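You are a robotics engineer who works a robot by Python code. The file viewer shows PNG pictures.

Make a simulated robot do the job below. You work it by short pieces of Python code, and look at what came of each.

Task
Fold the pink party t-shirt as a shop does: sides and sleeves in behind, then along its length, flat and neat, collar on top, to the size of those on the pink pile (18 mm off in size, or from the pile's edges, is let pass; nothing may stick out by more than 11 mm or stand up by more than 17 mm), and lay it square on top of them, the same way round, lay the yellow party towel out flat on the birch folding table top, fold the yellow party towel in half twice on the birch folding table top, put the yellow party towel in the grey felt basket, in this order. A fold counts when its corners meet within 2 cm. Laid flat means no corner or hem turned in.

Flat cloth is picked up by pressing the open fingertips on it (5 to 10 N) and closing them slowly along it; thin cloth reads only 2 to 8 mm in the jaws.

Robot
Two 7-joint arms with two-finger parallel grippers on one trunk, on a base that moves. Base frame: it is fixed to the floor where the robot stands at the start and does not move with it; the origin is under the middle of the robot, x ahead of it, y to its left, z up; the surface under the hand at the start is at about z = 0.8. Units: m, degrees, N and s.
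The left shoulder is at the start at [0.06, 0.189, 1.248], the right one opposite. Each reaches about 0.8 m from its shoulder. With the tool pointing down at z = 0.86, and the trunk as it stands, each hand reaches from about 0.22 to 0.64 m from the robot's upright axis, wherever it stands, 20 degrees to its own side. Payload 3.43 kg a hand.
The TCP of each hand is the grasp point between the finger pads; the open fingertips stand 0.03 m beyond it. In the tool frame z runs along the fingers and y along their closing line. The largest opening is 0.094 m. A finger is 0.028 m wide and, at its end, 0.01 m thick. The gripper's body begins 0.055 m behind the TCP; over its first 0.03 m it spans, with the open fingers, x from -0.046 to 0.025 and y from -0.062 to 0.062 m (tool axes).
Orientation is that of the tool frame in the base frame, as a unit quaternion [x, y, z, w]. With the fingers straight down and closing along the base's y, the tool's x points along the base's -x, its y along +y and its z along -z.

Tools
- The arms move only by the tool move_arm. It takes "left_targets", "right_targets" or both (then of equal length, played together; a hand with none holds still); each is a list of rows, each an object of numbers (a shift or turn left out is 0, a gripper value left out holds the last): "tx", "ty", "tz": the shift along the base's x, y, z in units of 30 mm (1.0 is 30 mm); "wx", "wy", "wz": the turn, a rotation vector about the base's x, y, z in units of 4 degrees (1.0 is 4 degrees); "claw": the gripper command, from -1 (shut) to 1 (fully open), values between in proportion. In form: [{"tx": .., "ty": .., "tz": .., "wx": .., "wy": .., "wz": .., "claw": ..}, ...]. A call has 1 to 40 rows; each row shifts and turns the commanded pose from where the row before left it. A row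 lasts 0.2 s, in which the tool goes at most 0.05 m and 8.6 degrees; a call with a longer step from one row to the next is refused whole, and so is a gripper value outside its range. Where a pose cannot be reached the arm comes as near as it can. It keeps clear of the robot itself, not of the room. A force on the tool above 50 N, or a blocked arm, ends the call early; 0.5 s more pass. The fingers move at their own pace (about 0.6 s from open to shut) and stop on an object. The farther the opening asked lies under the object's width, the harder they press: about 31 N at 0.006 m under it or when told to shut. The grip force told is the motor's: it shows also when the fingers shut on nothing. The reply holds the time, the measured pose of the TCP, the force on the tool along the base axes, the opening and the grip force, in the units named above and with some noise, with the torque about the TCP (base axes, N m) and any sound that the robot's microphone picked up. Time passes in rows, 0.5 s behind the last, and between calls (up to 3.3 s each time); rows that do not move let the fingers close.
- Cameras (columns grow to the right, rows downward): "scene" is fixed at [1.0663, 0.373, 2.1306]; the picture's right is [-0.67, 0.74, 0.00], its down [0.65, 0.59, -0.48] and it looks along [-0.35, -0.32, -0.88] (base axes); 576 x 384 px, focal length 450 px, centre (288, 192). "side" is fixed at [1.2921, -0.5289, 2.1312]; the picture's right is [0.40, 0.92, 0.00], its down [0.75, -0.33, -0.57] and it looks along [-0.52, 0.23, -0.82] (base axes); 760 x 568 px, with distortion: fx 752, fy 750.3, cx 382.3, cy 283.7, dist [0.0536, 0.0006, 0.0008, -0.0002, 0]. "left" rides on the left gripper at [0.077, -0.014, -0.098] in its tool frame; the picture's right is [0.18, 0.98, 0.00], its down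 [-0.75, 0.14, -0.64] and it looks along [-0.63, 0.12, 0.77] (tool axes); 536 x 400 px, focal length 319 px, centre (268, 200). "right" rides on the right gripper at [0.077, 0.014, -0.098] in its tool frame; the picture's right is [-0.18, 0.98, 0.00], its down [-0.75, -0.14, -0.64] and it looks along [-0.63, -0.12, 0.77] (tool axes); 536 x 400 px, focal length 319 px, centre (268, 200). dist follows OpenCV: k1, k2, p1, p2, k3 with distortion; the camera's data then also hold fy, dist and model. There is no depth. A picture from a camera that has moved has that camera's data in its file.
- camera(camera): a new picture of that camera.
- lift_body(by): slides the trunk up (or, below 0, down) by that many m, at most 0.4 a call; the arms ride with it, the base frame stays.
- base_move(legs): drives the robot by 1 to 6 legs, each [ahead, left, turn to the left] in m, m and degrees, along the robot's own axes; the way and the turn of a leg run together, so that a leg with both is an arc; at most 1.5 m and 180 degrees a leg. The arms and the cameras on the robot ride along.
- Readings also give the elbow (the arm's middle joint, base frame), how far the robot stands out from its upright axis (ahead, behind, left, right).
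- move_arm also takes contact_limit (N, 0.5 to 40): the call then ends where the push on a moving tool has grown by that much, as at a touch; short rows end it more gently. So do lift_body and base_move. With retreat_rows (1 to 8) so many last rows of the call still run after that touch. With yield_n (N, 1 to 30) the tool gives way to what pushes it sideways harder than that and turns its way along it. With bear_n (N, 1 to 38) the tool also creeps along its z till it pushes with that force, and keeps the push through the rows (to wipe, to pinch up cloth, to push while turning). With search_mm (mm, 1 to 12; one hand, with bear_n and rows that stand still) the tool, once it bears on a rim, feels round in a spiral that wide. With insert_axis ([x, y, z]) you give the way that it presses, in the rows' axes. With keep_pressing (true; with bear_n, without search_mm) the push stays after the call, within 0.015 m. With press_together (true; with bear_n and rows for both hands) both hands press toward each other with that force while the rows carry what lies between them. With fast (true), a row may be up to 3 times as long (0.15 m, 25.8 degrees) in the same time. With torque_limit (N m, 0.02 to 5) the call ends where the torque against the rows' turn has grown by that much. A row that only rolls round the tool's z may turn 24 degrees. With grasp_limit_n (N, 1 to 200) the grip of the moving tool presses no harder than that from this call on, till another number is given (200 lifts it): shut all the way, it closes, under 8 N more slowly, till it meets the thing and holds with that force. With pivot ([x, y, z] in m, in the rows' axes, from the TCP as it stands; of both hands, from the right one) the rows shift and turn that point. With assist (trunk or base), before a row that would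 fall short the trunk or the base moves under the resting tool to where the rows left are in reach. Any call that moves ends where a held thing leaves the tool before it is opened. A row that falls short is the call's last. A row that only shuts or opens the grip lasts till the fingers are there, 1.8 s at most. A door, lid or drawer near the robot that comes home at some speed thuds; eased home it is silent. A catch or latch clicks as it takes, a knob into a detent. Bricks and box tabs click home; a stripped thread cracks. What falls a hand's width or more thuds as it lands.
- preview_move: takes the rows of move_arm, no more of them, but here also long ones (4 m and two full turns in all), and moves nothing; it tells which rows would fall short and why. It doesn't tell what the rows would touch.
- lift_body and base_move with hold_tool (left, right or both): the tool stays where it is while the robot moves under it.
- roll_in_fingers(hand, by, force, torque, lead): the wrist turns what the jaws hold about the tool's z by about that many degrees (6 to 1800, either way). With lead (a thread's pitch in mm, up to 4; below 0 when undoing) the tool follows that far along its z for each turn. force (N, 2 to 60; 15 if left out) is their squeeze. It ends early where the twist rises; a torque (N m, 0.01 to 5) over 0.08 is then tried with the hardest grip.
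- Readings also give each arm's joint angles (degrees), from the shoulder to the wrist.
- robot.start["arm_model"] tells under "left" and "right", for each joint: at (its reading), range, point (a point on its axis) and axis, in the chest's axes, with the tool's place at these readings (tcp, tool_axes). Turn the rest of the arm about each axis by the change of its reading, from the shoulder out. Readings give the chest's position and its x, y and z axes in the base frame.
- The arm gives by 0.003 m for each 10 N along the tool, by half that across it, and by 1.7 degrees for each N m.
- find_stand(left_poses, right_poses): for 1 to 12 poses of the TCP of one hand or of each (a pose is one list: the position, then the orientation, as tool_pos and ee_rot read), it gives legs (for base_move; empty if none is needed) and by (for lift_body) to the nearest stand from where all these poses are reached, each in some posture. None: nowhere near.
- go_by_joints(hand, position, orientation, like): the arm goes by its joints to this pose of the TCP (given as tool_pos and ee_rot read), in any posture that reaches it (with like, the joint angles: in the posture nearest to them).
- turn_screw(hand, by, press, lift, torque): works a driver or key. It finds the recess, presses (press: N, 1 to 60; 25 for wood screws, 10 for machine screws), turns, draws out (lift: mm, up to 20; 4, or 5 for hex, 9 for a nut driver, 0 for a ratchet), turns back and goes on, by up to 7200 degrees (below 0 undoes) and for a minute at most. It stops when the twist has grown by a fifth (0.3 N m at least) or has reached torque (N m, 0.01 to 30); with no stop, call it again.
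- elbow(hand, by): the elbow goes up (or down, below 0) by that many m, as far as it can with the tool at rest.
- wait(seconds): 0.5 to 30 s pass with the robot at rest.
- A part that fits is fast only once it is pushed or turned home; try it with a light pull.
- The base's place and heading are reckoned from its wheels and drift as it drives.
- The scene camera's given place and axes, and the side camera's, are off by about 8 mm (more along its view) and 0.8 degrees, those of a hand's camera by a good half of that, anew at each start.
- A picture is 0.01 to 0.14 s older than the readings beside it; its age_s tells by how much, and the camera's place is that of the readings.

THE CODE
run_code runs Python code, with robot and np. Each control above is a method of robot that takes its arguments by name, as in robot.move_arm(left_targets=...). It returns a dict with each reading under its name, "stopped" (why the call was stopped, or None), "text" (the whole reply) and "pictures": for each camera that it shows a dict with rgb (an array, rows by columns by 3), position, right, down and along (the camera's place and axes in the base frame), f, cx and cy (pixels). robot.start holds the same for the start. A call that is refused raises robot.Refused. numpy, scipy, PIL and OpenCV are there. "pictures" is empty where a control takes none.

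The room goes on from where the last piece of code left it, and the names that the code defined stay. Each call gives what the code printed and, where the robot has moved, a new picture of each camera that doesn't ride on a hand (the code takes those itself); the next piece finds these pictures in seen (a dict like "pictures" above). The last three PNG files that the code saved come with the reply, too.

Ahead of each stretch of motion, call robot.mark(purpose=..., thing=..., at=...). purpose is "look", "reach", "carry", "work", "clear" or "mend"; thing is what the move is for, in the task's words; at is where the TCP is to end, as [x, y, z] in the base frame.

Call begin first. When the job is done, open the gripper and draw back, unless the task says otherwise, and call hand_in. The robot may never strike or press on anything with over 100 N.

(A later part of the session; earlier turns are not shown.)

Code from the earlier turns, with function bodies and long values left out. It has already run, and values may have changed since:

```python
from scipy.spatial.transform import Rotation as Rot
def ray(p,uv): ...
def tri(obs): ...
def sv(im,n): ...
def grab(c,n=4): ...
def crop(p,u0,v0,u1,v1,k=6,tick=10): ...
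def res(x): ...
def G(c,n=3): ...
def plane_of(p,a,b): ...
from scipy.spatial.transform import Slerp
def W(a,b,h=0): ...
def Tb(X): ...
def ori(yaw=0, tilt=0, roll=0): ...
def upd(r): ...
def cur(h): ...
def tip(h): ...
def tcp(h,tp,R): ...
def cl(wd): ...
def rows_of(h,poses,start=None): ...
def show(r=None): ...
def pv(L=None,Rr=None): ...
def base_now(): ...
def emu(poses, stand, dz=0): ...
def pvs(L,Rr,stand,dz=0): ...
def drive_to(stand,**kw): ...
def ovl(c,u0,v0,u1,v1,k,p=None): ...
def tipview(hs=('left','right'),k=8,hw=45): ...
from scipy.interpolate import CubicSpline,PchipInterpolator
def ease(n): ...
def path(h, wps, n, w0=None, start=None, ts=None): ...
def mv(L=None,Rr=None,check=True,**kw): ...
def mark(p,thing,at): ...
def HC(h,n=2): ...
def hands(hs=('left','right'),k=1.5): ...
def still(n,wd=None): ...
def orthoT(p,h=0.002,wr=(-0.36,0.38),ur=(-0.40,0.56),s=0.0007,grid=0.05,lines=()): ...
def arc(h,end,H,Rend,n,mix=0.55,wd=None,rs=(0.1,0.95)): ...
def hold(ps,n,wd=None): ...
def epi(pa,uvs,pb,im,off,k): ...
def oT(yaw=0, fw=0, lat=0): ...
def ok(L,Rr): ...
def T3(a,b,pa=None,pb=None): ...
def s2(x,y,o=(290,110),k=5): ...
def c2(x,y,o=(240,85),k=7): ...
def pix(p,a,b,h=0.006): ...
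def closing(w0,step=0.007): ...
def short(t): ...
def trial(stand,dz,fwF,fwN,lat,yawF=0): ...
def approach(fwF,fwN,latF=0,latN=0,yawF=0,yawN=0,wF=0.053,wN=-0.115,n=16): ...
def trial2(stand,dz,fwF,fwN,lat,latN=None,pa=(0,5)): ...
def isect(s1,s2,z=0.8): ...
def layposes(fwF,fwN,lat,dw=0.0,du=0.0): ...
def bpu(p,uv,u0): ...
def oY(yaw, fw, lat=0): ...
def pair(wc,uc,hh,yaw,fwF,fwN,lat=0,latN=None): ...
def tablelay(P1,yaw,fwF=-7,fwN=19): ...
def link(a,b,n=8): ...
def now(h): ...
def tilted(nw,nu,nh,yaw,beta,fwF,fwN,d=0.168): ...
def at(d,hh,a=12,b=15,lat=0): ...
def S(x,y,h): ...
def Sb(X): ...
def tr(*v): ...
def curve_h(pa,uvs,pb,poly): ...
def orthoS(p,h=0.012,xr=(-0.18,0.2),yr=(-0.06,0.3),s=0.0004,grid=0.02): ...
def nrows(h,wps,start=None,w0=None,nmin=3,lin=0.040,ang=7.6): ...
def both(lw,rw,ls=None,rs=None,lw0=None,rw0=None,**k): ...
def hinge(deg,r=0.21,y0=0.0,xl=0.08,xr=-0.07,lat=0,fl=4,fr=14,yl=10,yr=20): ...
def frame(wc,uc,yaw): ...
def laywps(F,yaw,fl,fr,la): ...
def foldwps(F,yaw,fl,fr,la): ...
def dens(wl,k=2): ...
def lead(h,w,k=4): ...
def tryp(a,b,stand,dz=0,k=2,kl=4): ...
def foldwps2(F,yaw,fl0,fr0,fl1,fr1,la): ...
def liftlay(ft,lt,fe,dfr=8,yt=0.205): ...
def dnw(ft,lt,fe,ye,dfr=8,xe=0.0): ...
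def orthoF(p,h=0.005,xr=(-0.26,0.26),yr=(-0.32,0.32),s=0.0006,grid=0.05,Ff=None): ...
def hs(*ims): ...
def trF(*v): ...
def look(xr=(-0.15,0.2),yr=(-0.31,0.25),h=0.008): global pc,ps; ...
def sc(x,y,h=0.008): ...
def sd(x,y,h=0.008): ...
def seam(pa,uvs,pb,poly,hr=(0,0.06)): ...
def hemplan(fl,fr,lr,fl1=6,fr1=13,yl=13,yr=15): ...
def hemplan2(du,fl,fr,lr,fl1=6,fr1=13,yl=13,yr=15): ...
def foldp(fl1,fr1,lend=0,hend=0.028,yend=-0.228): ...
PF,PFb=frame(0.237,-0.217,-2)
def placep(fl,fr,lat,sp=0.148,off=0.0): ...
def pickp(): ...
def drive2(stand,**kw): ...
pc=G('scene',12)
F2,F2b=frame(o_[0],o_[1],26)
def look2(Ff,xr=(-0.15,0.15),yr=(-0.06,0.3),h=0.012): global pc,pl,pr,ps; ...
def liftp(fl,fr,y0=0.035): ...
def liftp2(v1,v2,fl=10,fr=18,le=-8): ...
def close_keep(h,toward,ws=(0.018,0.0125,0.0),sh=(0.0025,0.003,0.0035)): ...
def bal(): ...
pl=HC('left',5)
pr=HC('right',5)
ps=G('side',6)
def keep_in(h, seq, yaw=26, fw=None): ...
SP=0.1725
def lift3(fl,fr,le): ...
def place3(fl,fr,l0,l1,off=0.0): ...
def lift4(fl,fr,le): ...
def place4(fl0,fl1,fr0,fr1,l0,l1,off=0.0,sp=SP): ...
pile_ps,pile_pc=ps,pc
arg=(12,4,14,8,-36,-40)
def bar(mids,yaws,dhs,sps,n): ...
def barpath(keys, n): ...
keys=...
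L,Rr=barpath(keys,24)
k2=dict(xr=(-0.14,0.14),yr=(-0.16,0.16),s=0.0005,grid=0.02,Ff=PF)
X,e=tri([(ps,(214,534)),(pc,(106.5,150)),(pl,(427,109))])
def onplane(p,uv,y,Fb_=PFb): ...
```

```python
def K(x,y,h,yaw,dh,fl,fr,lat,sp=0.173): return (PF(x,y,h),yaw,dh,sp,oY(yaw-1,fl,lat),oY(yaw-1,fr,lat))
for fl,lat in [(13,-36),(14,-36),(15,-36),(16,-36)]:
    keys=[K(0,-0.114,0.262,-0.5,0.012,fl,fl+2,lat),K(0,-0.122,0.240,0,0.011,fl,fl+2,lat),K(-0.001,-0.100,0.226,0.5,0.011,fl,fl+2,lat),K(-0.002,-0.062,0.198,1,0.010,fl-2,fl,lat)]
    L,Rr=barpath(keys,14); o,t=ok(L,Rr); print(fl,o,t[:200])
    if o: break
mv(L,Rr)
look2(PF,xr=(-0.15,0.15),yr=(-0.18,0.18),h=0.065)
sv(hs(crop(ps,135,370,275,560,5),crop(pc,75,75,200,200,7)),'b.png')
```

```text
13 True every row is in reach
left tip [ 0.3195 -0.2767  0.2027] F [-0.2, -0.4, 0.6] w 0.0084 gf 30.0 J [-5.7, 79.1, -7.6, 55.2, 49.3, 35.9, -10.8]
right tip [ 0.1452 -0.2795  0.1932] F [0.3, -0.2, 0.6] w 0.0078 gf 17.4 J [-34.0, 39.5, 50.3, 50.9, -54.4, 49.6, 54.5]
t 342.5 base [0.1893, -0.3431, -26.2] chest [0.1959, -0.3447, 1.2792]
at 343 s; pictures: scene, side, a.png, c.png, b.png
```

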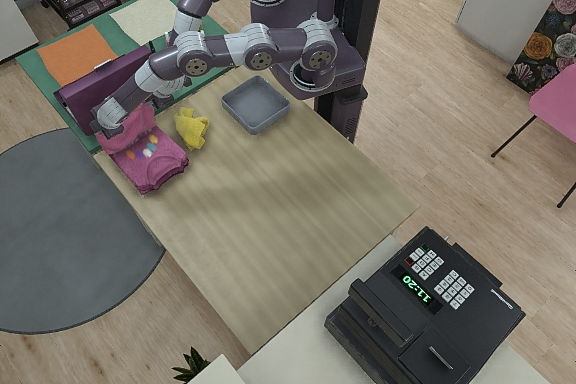

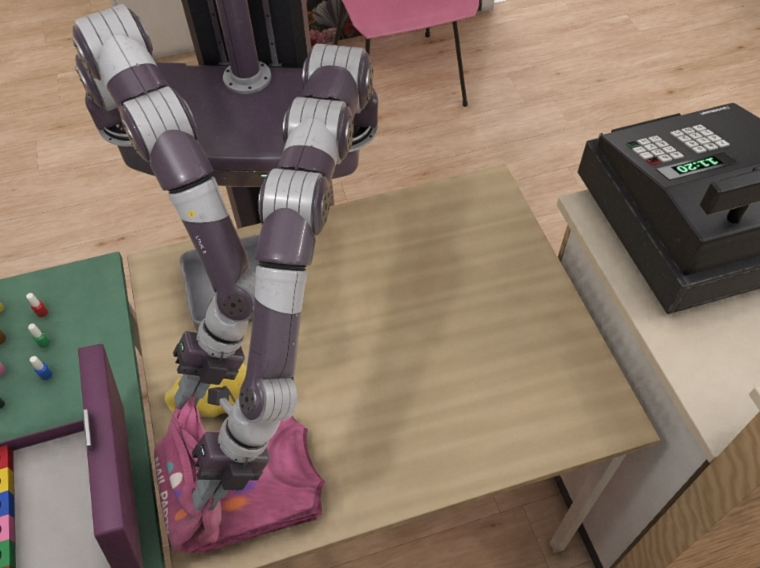

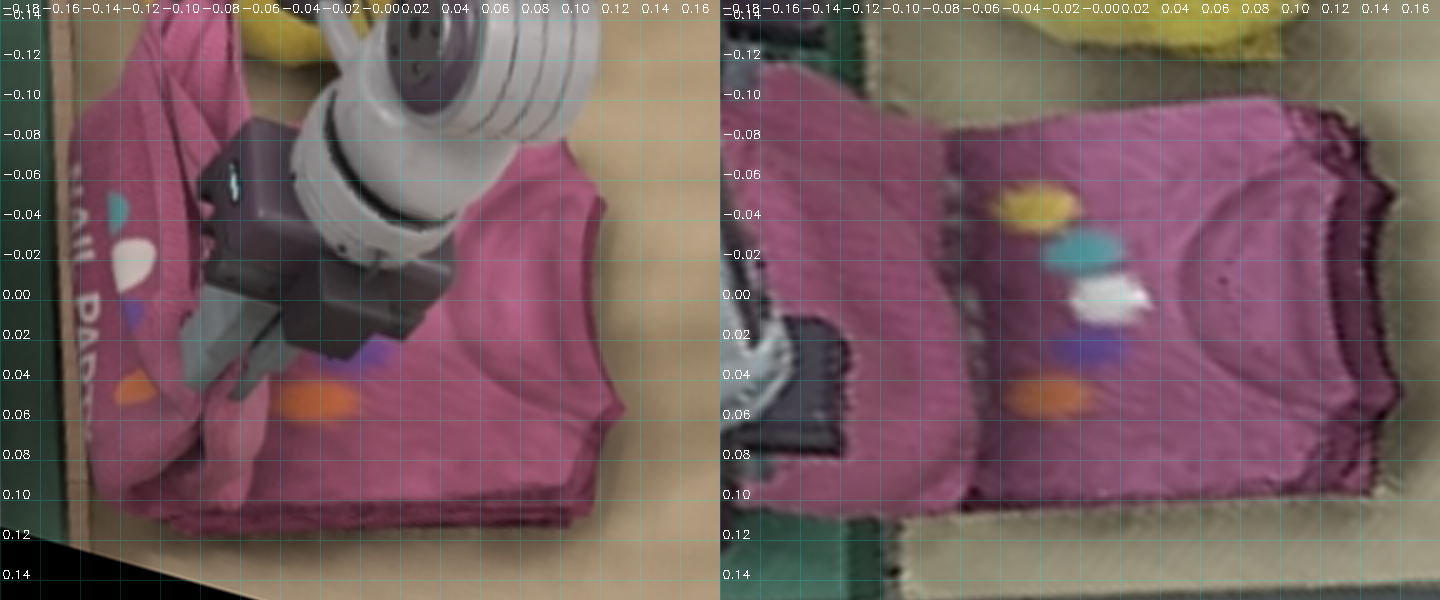

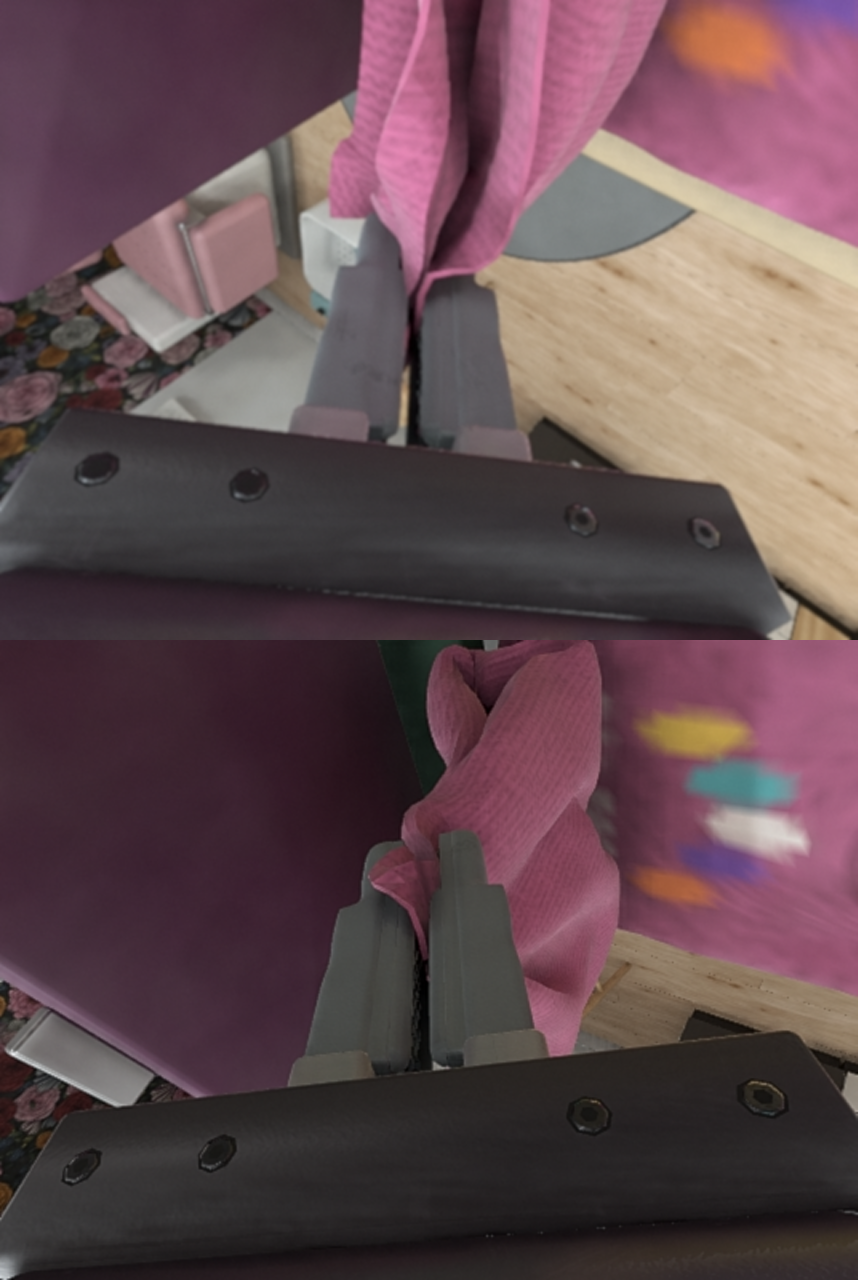

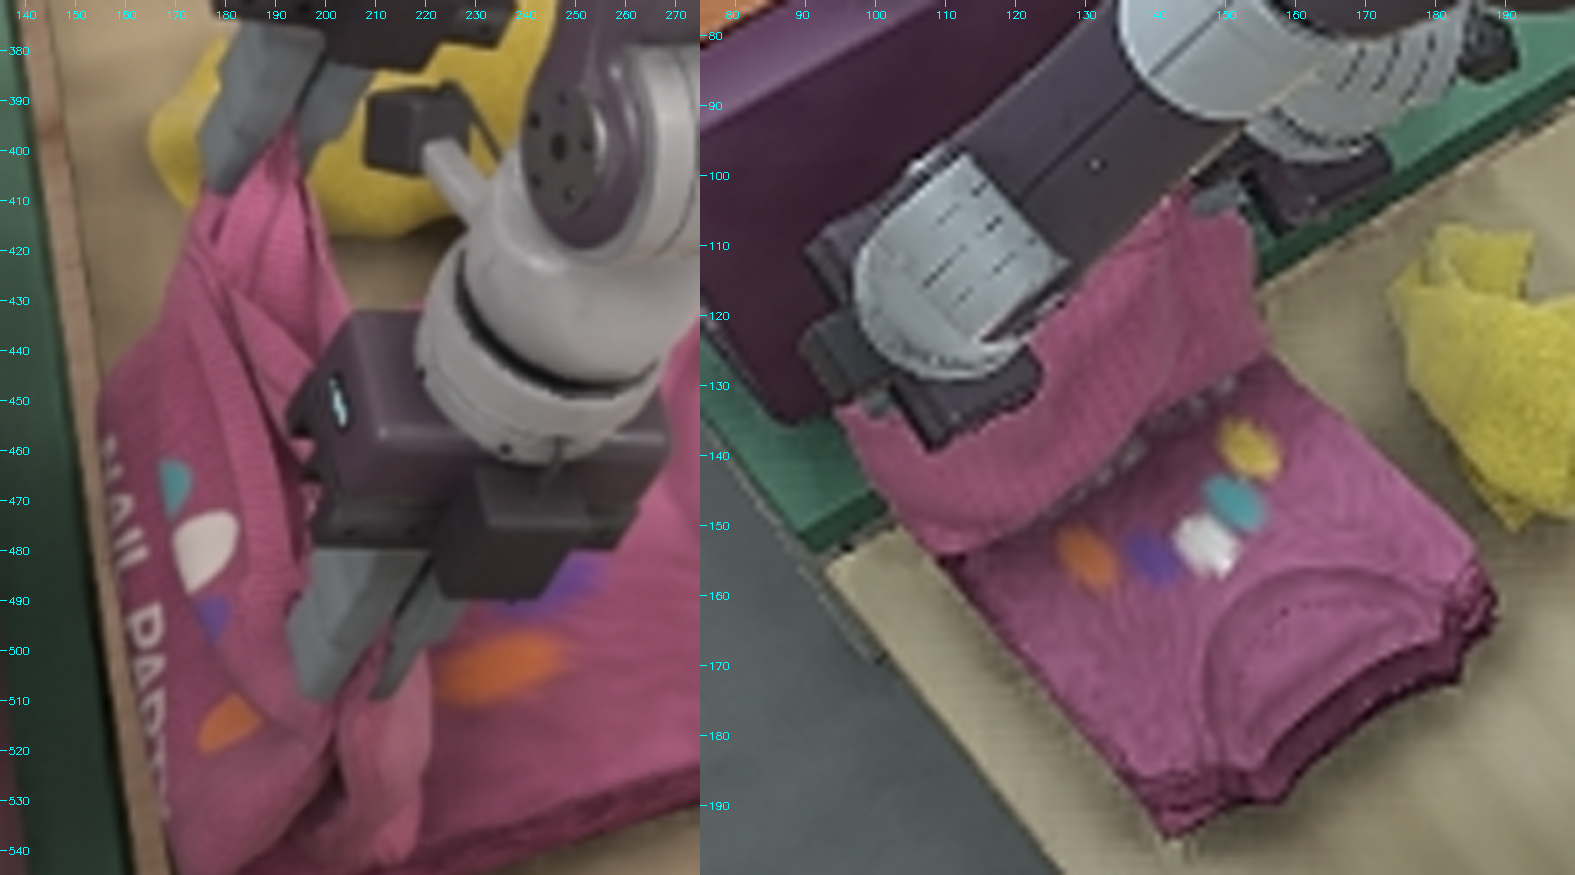

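```python
keys=[K(-0.002,-0.028,0.198,1.5,0.008,10,12,-37),K(-0.003,0.005,0.18,2,0.007,8,10,-38)]
L,Rr=barpath(keys,7); mv(L,Rr)
look2(PF,xr=(-0.15,0.15),yr=(-0.18,0.18),h=0.065)
sv(hs(crop(ps,135,370,275,560,5),crop(pc,75,75,200,200,7)),'b.png')
```

```text
left tip [ 0.3207 -0.2083  0.1833] F [-0.1, -0.4, 0.3] w 0.0083 gf 30.9 J [2.0, 76.5, -3.6, 60.3, 57.1, 39.7, -24.2]
right tip [ 0.148  -0.2146  0.1762] F [0.1, -0.5, -0.1] w 0.0078 gf 16.8 J [-41.7, 55.9, 28.7, 55.9, -49.4, 56.2, 55.6]
t 344.6 base [0.1893, -0.3431, -26.2] chest [0.1964, -0.3442, 1.2788]
at 346 s; pictures: scene, side, a.png, c.png, b.png
```

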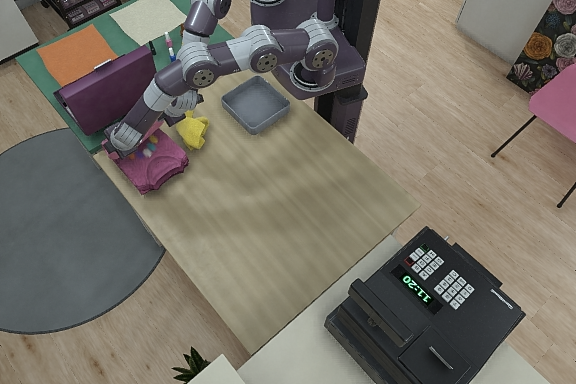

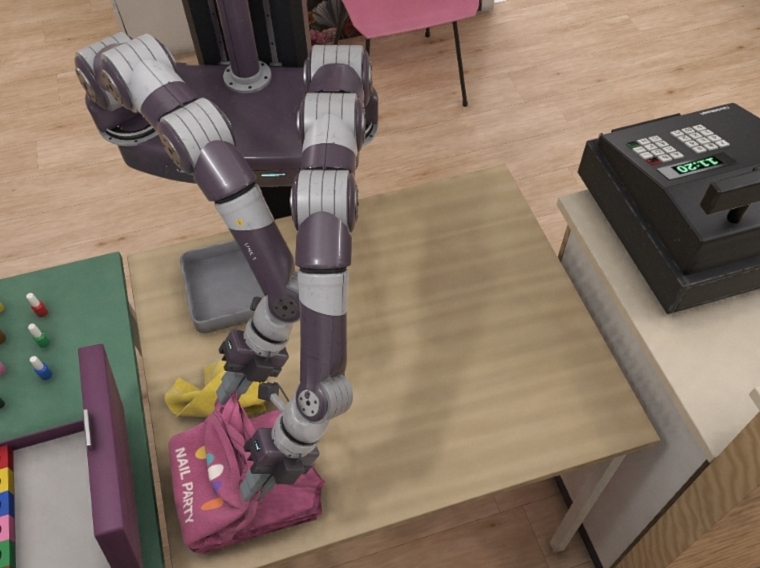

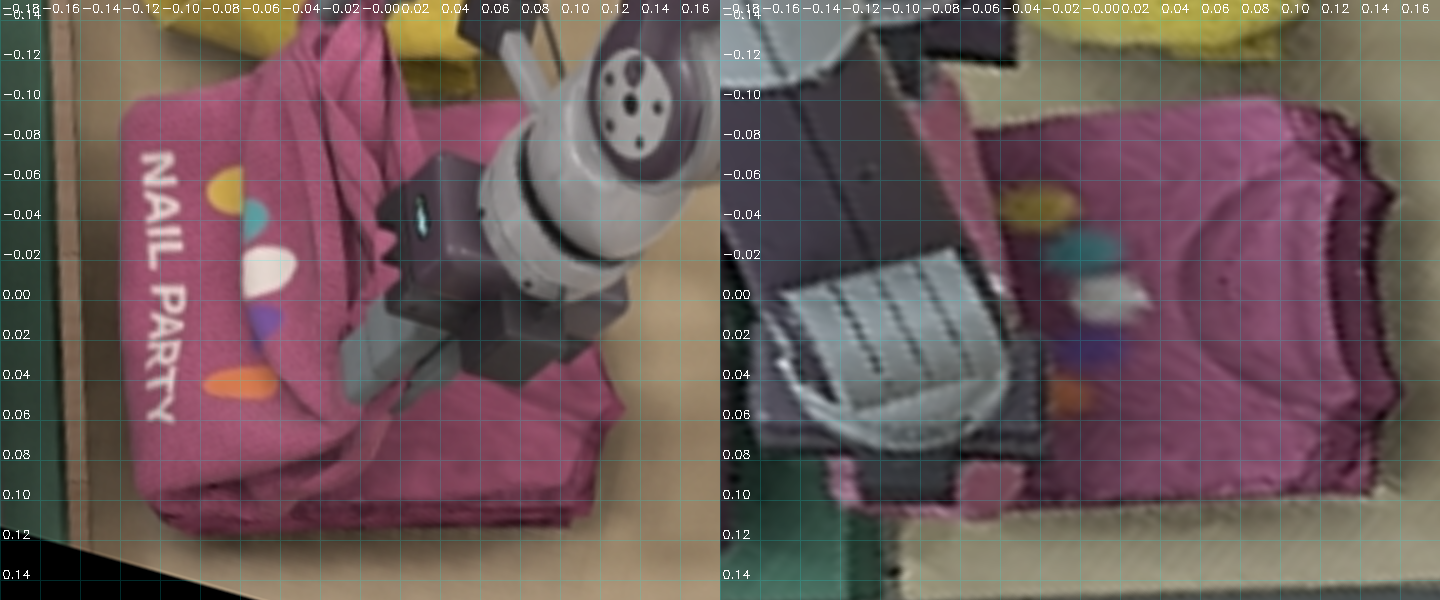

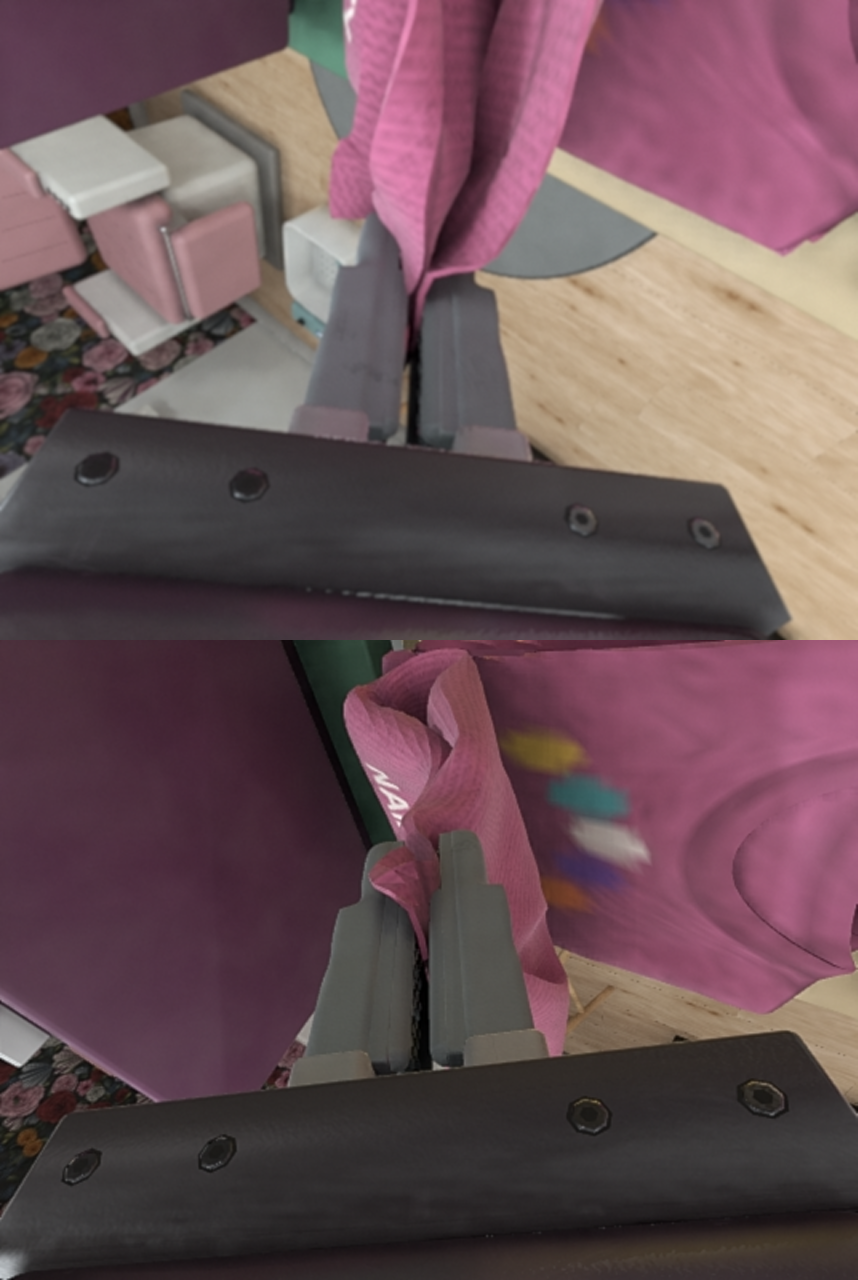

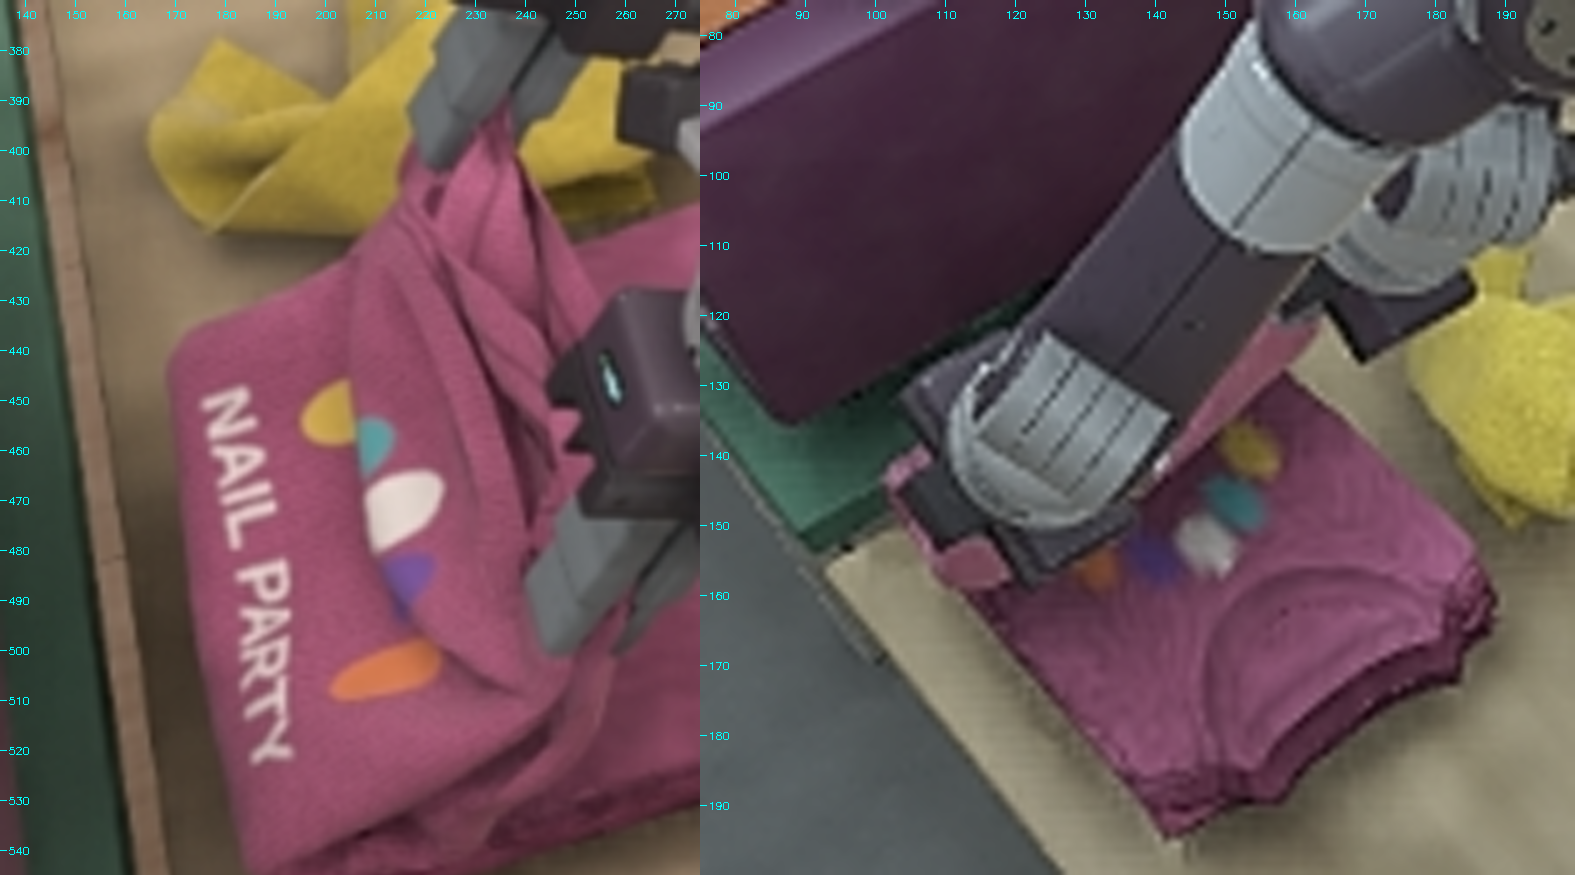

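```python
keys=[K(-0.004,0.032,0.148,2.8,0.006,6,8.5,-39,0.174),K(-0.005,0.046,0.112,3.3,0.005,4.5,8,-40,0.174)]
L,Rr=barpath(keys,7); mv(L,Rr)
look2(PF,xr=(-0.15,0.15),yr=(-0.18,0.18),h=0.07)
sv(hs(crop(ps,155,380,335,565,5),crop(pc,90,95,200,205,7)),'b.png')
```

```text
NOT MOVED: right hand would fall short: row 3, 5 (row 3: joint 6 at its end (1 is at the shoulder); short by 0.004 m and 0.0 degrees; another posture of the arm reaches the last pose; with assist the robot looks for a place from which the rows are in reach)
Traceback (most recent call last):
  File "code158", line 2, in <module>
    L,Rr=barpath(keys,7); mv(L,Rr)
                          ~~^^^^^^
  File "code12", line 28, in mv
    print('NOT MOVED:',t); raise RuntimeError('preview')
                           ^^^^^^^^^^^^^^^^^^^^^^^^^^^^^
RuntimeError: preview
at 349 s; pictures: scene, side
```

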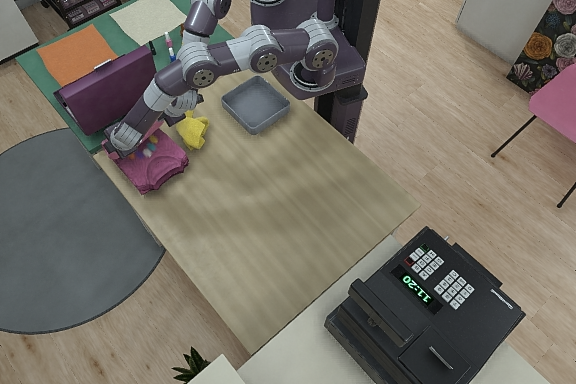

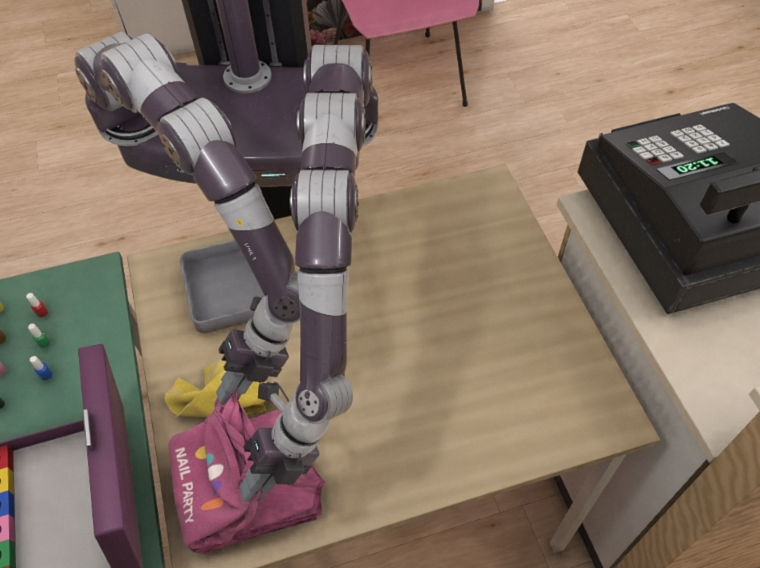

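```python
keys=[K(-0.004,0.032,0.148,2.8,0.006,7,11,-36,0.174),K(-0.005,0.046,0.112,3.3,0.005,6,10,-36,0.174)]
L,Rr=barpath(keys,7); mv(L,Rr)
look2(PF,xr=(-0.15,0.15),yr=(-0.18,0.18),h=0.07)
sv(hs(crop(ps,155,380,335,565,5),crop(pc,90,95,200,205,7)),'b.png')
```

```text
left tip [ 0.3208 -0.1656  0.1147] F [-0.3, -0.2, 0.4] w 0.0083 gf 30.1 J [5.9, 84.2, -0.1, 51.9, 55.5, 40.6, -26.5]
right tip [ 0.1466 -0.1759  0.11  ] F [0.6, -0.5, 0.5] w 0.0078 gf 17.0 J [-45.2, 70.6, 20.6, 51.7, -48.4, 53.7, 58.1]
t 354.3 base [0.1893, -0.3431, -26.2] chest [0.1962, -0.344, 1.2802]
at 355 s; pictures: scene, side, a.png, c.png, b.png
```

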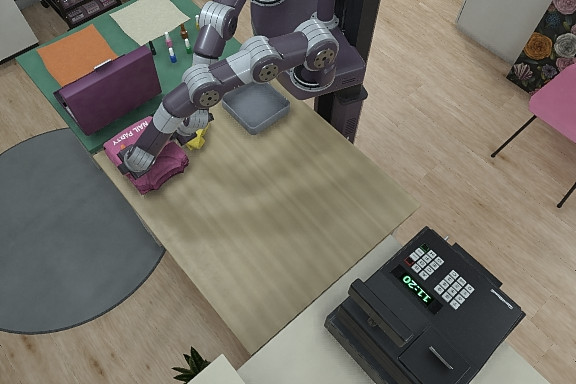

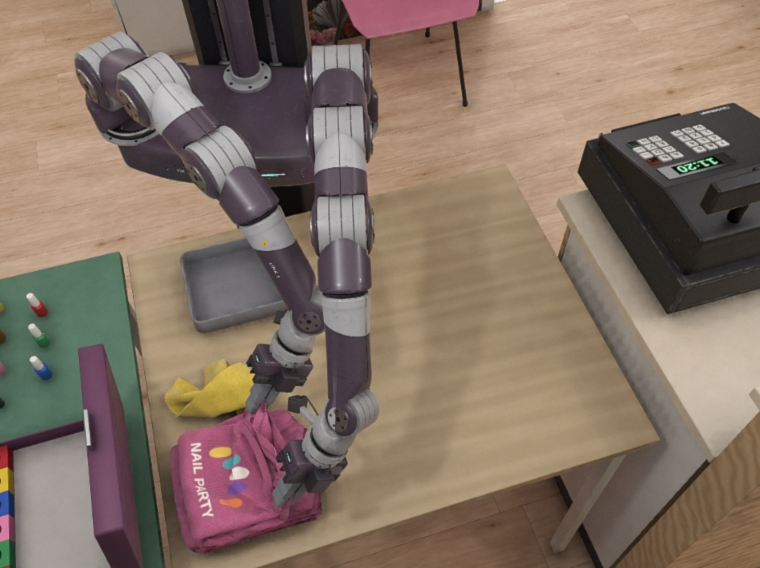

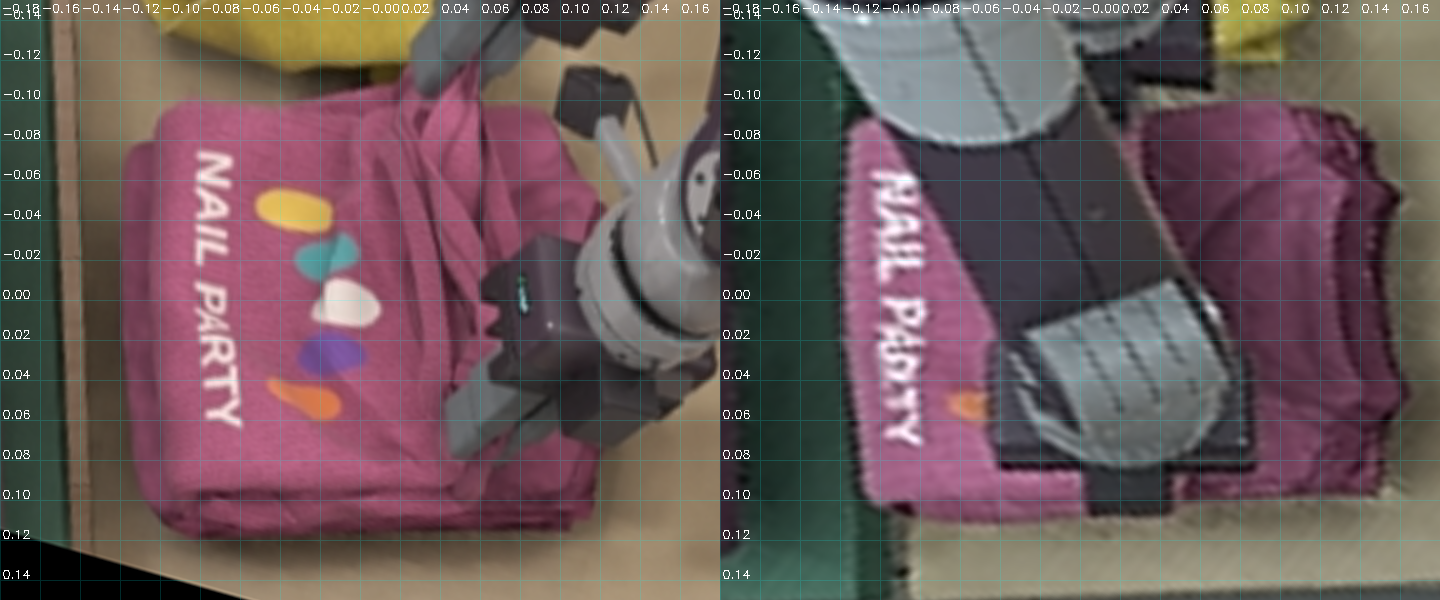

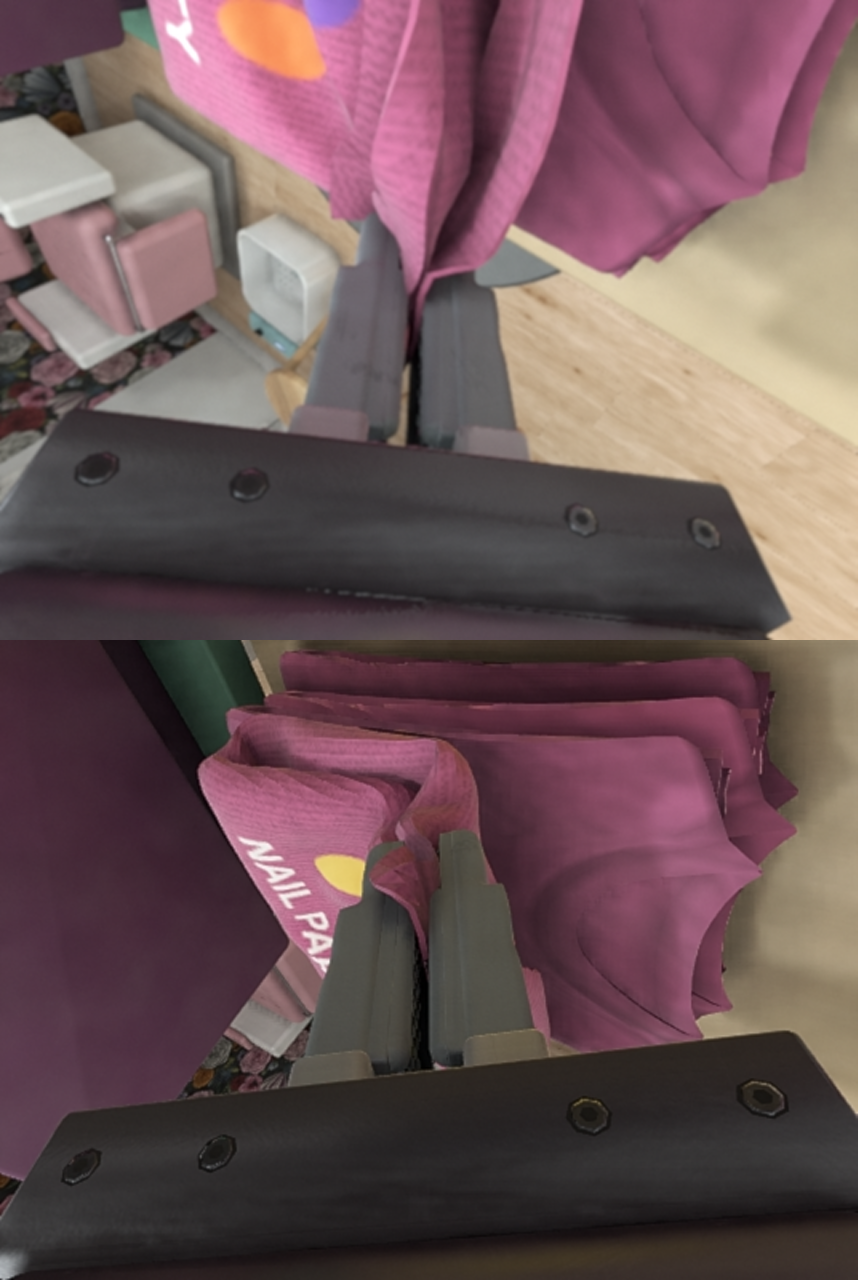

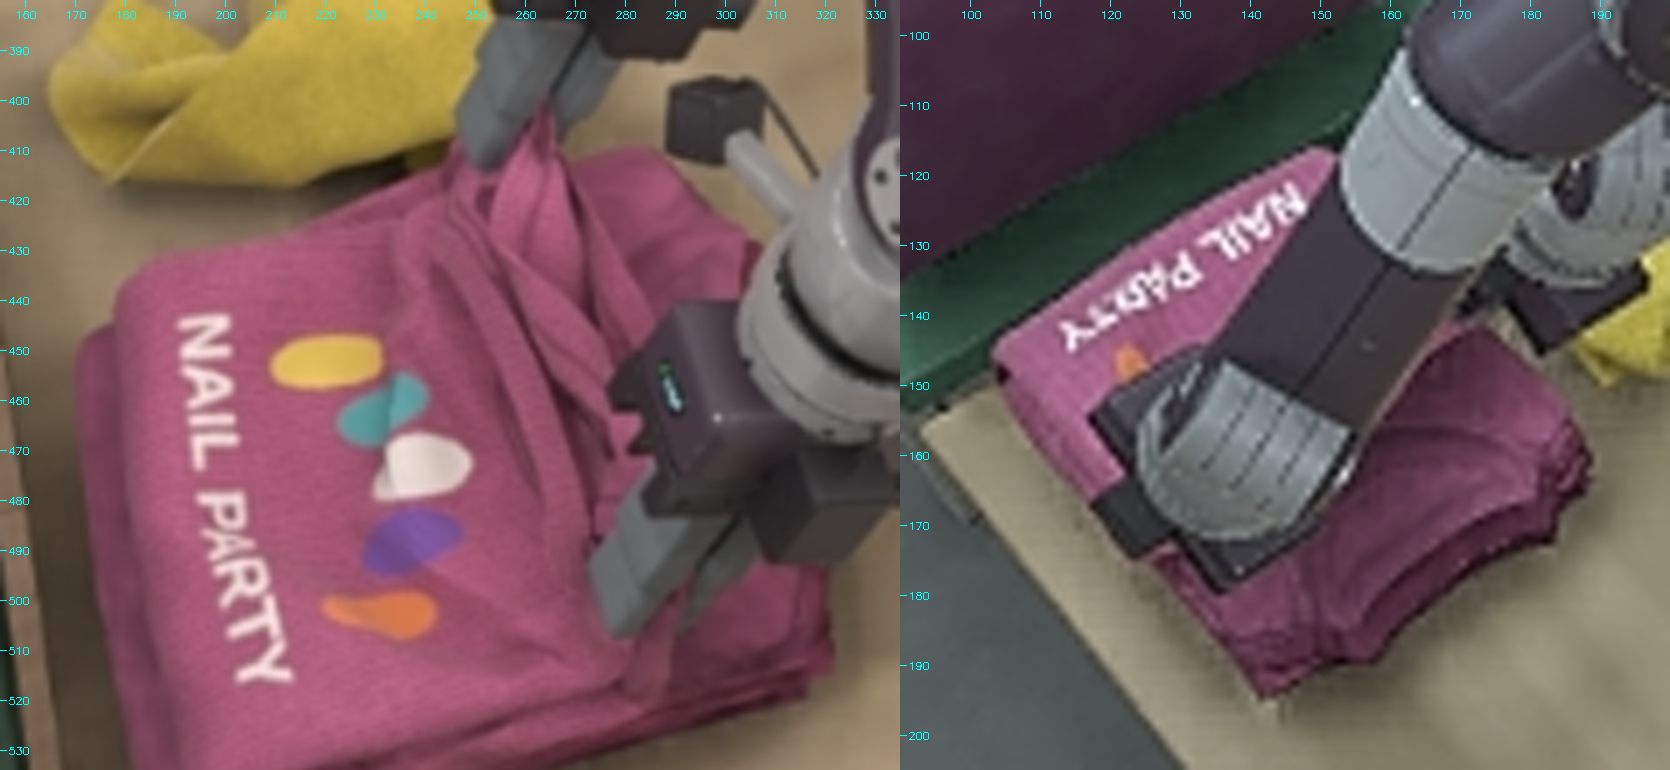

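```python
keys=[K(-0.005,0.045,0.089,3.3,0.005,6,10,-36,0.174)]
L,Rr=barpath(keys,4)
def open_keep(pose,seq,side,w0=0.008):
    # keep the finger on that side (vector) where it is while the jaws open
    p,R=pose[:2]; ax=R.apply([0,1,0]); ax*=np.sign(ax@side)
    return [(p-ax*(g-w0)/2,R,g) for g in seq]
pey=PF(0,1,0)-PF(0,0,0)
L+=open_keep(L[-1],[0.018,0.028,0.036],pey); Rr+=open_keep(Rr[-1],[0.018,0.028,0.036],pey)
mv(L,Rr)
look2(PF,xr=(-0.15,0.15),yr=(-0.18,0.18),h=0.075)
sv(hs(crop(ps,155,380,335,565,5),crop(pc,90,95,200,205,7)),'b.png')
```

```text
left tip [ 0.3196 -0.1786  0.1001] F [0.1, -0.3, 0.7] w 0.036 gf 0.0 J [4.5, 88.0, -1.0, 48.0, 54.4, 40.5, -23.5]
right tip [ 0.1465 -0.1883  0.0944] F [0.1, -0.3, 0.5] w 0.0358 gf 0.0 J [-43.9, 72.7, 20.9, 50.4, -49.3, 52.7, 58.4]
t 361.1 base [0.1893, -0.3431, -26.2] chest [0.1962, -0.3441, 1.2802]
at 361 s; pictures: scene, side, a.png, c.png, b.png
```

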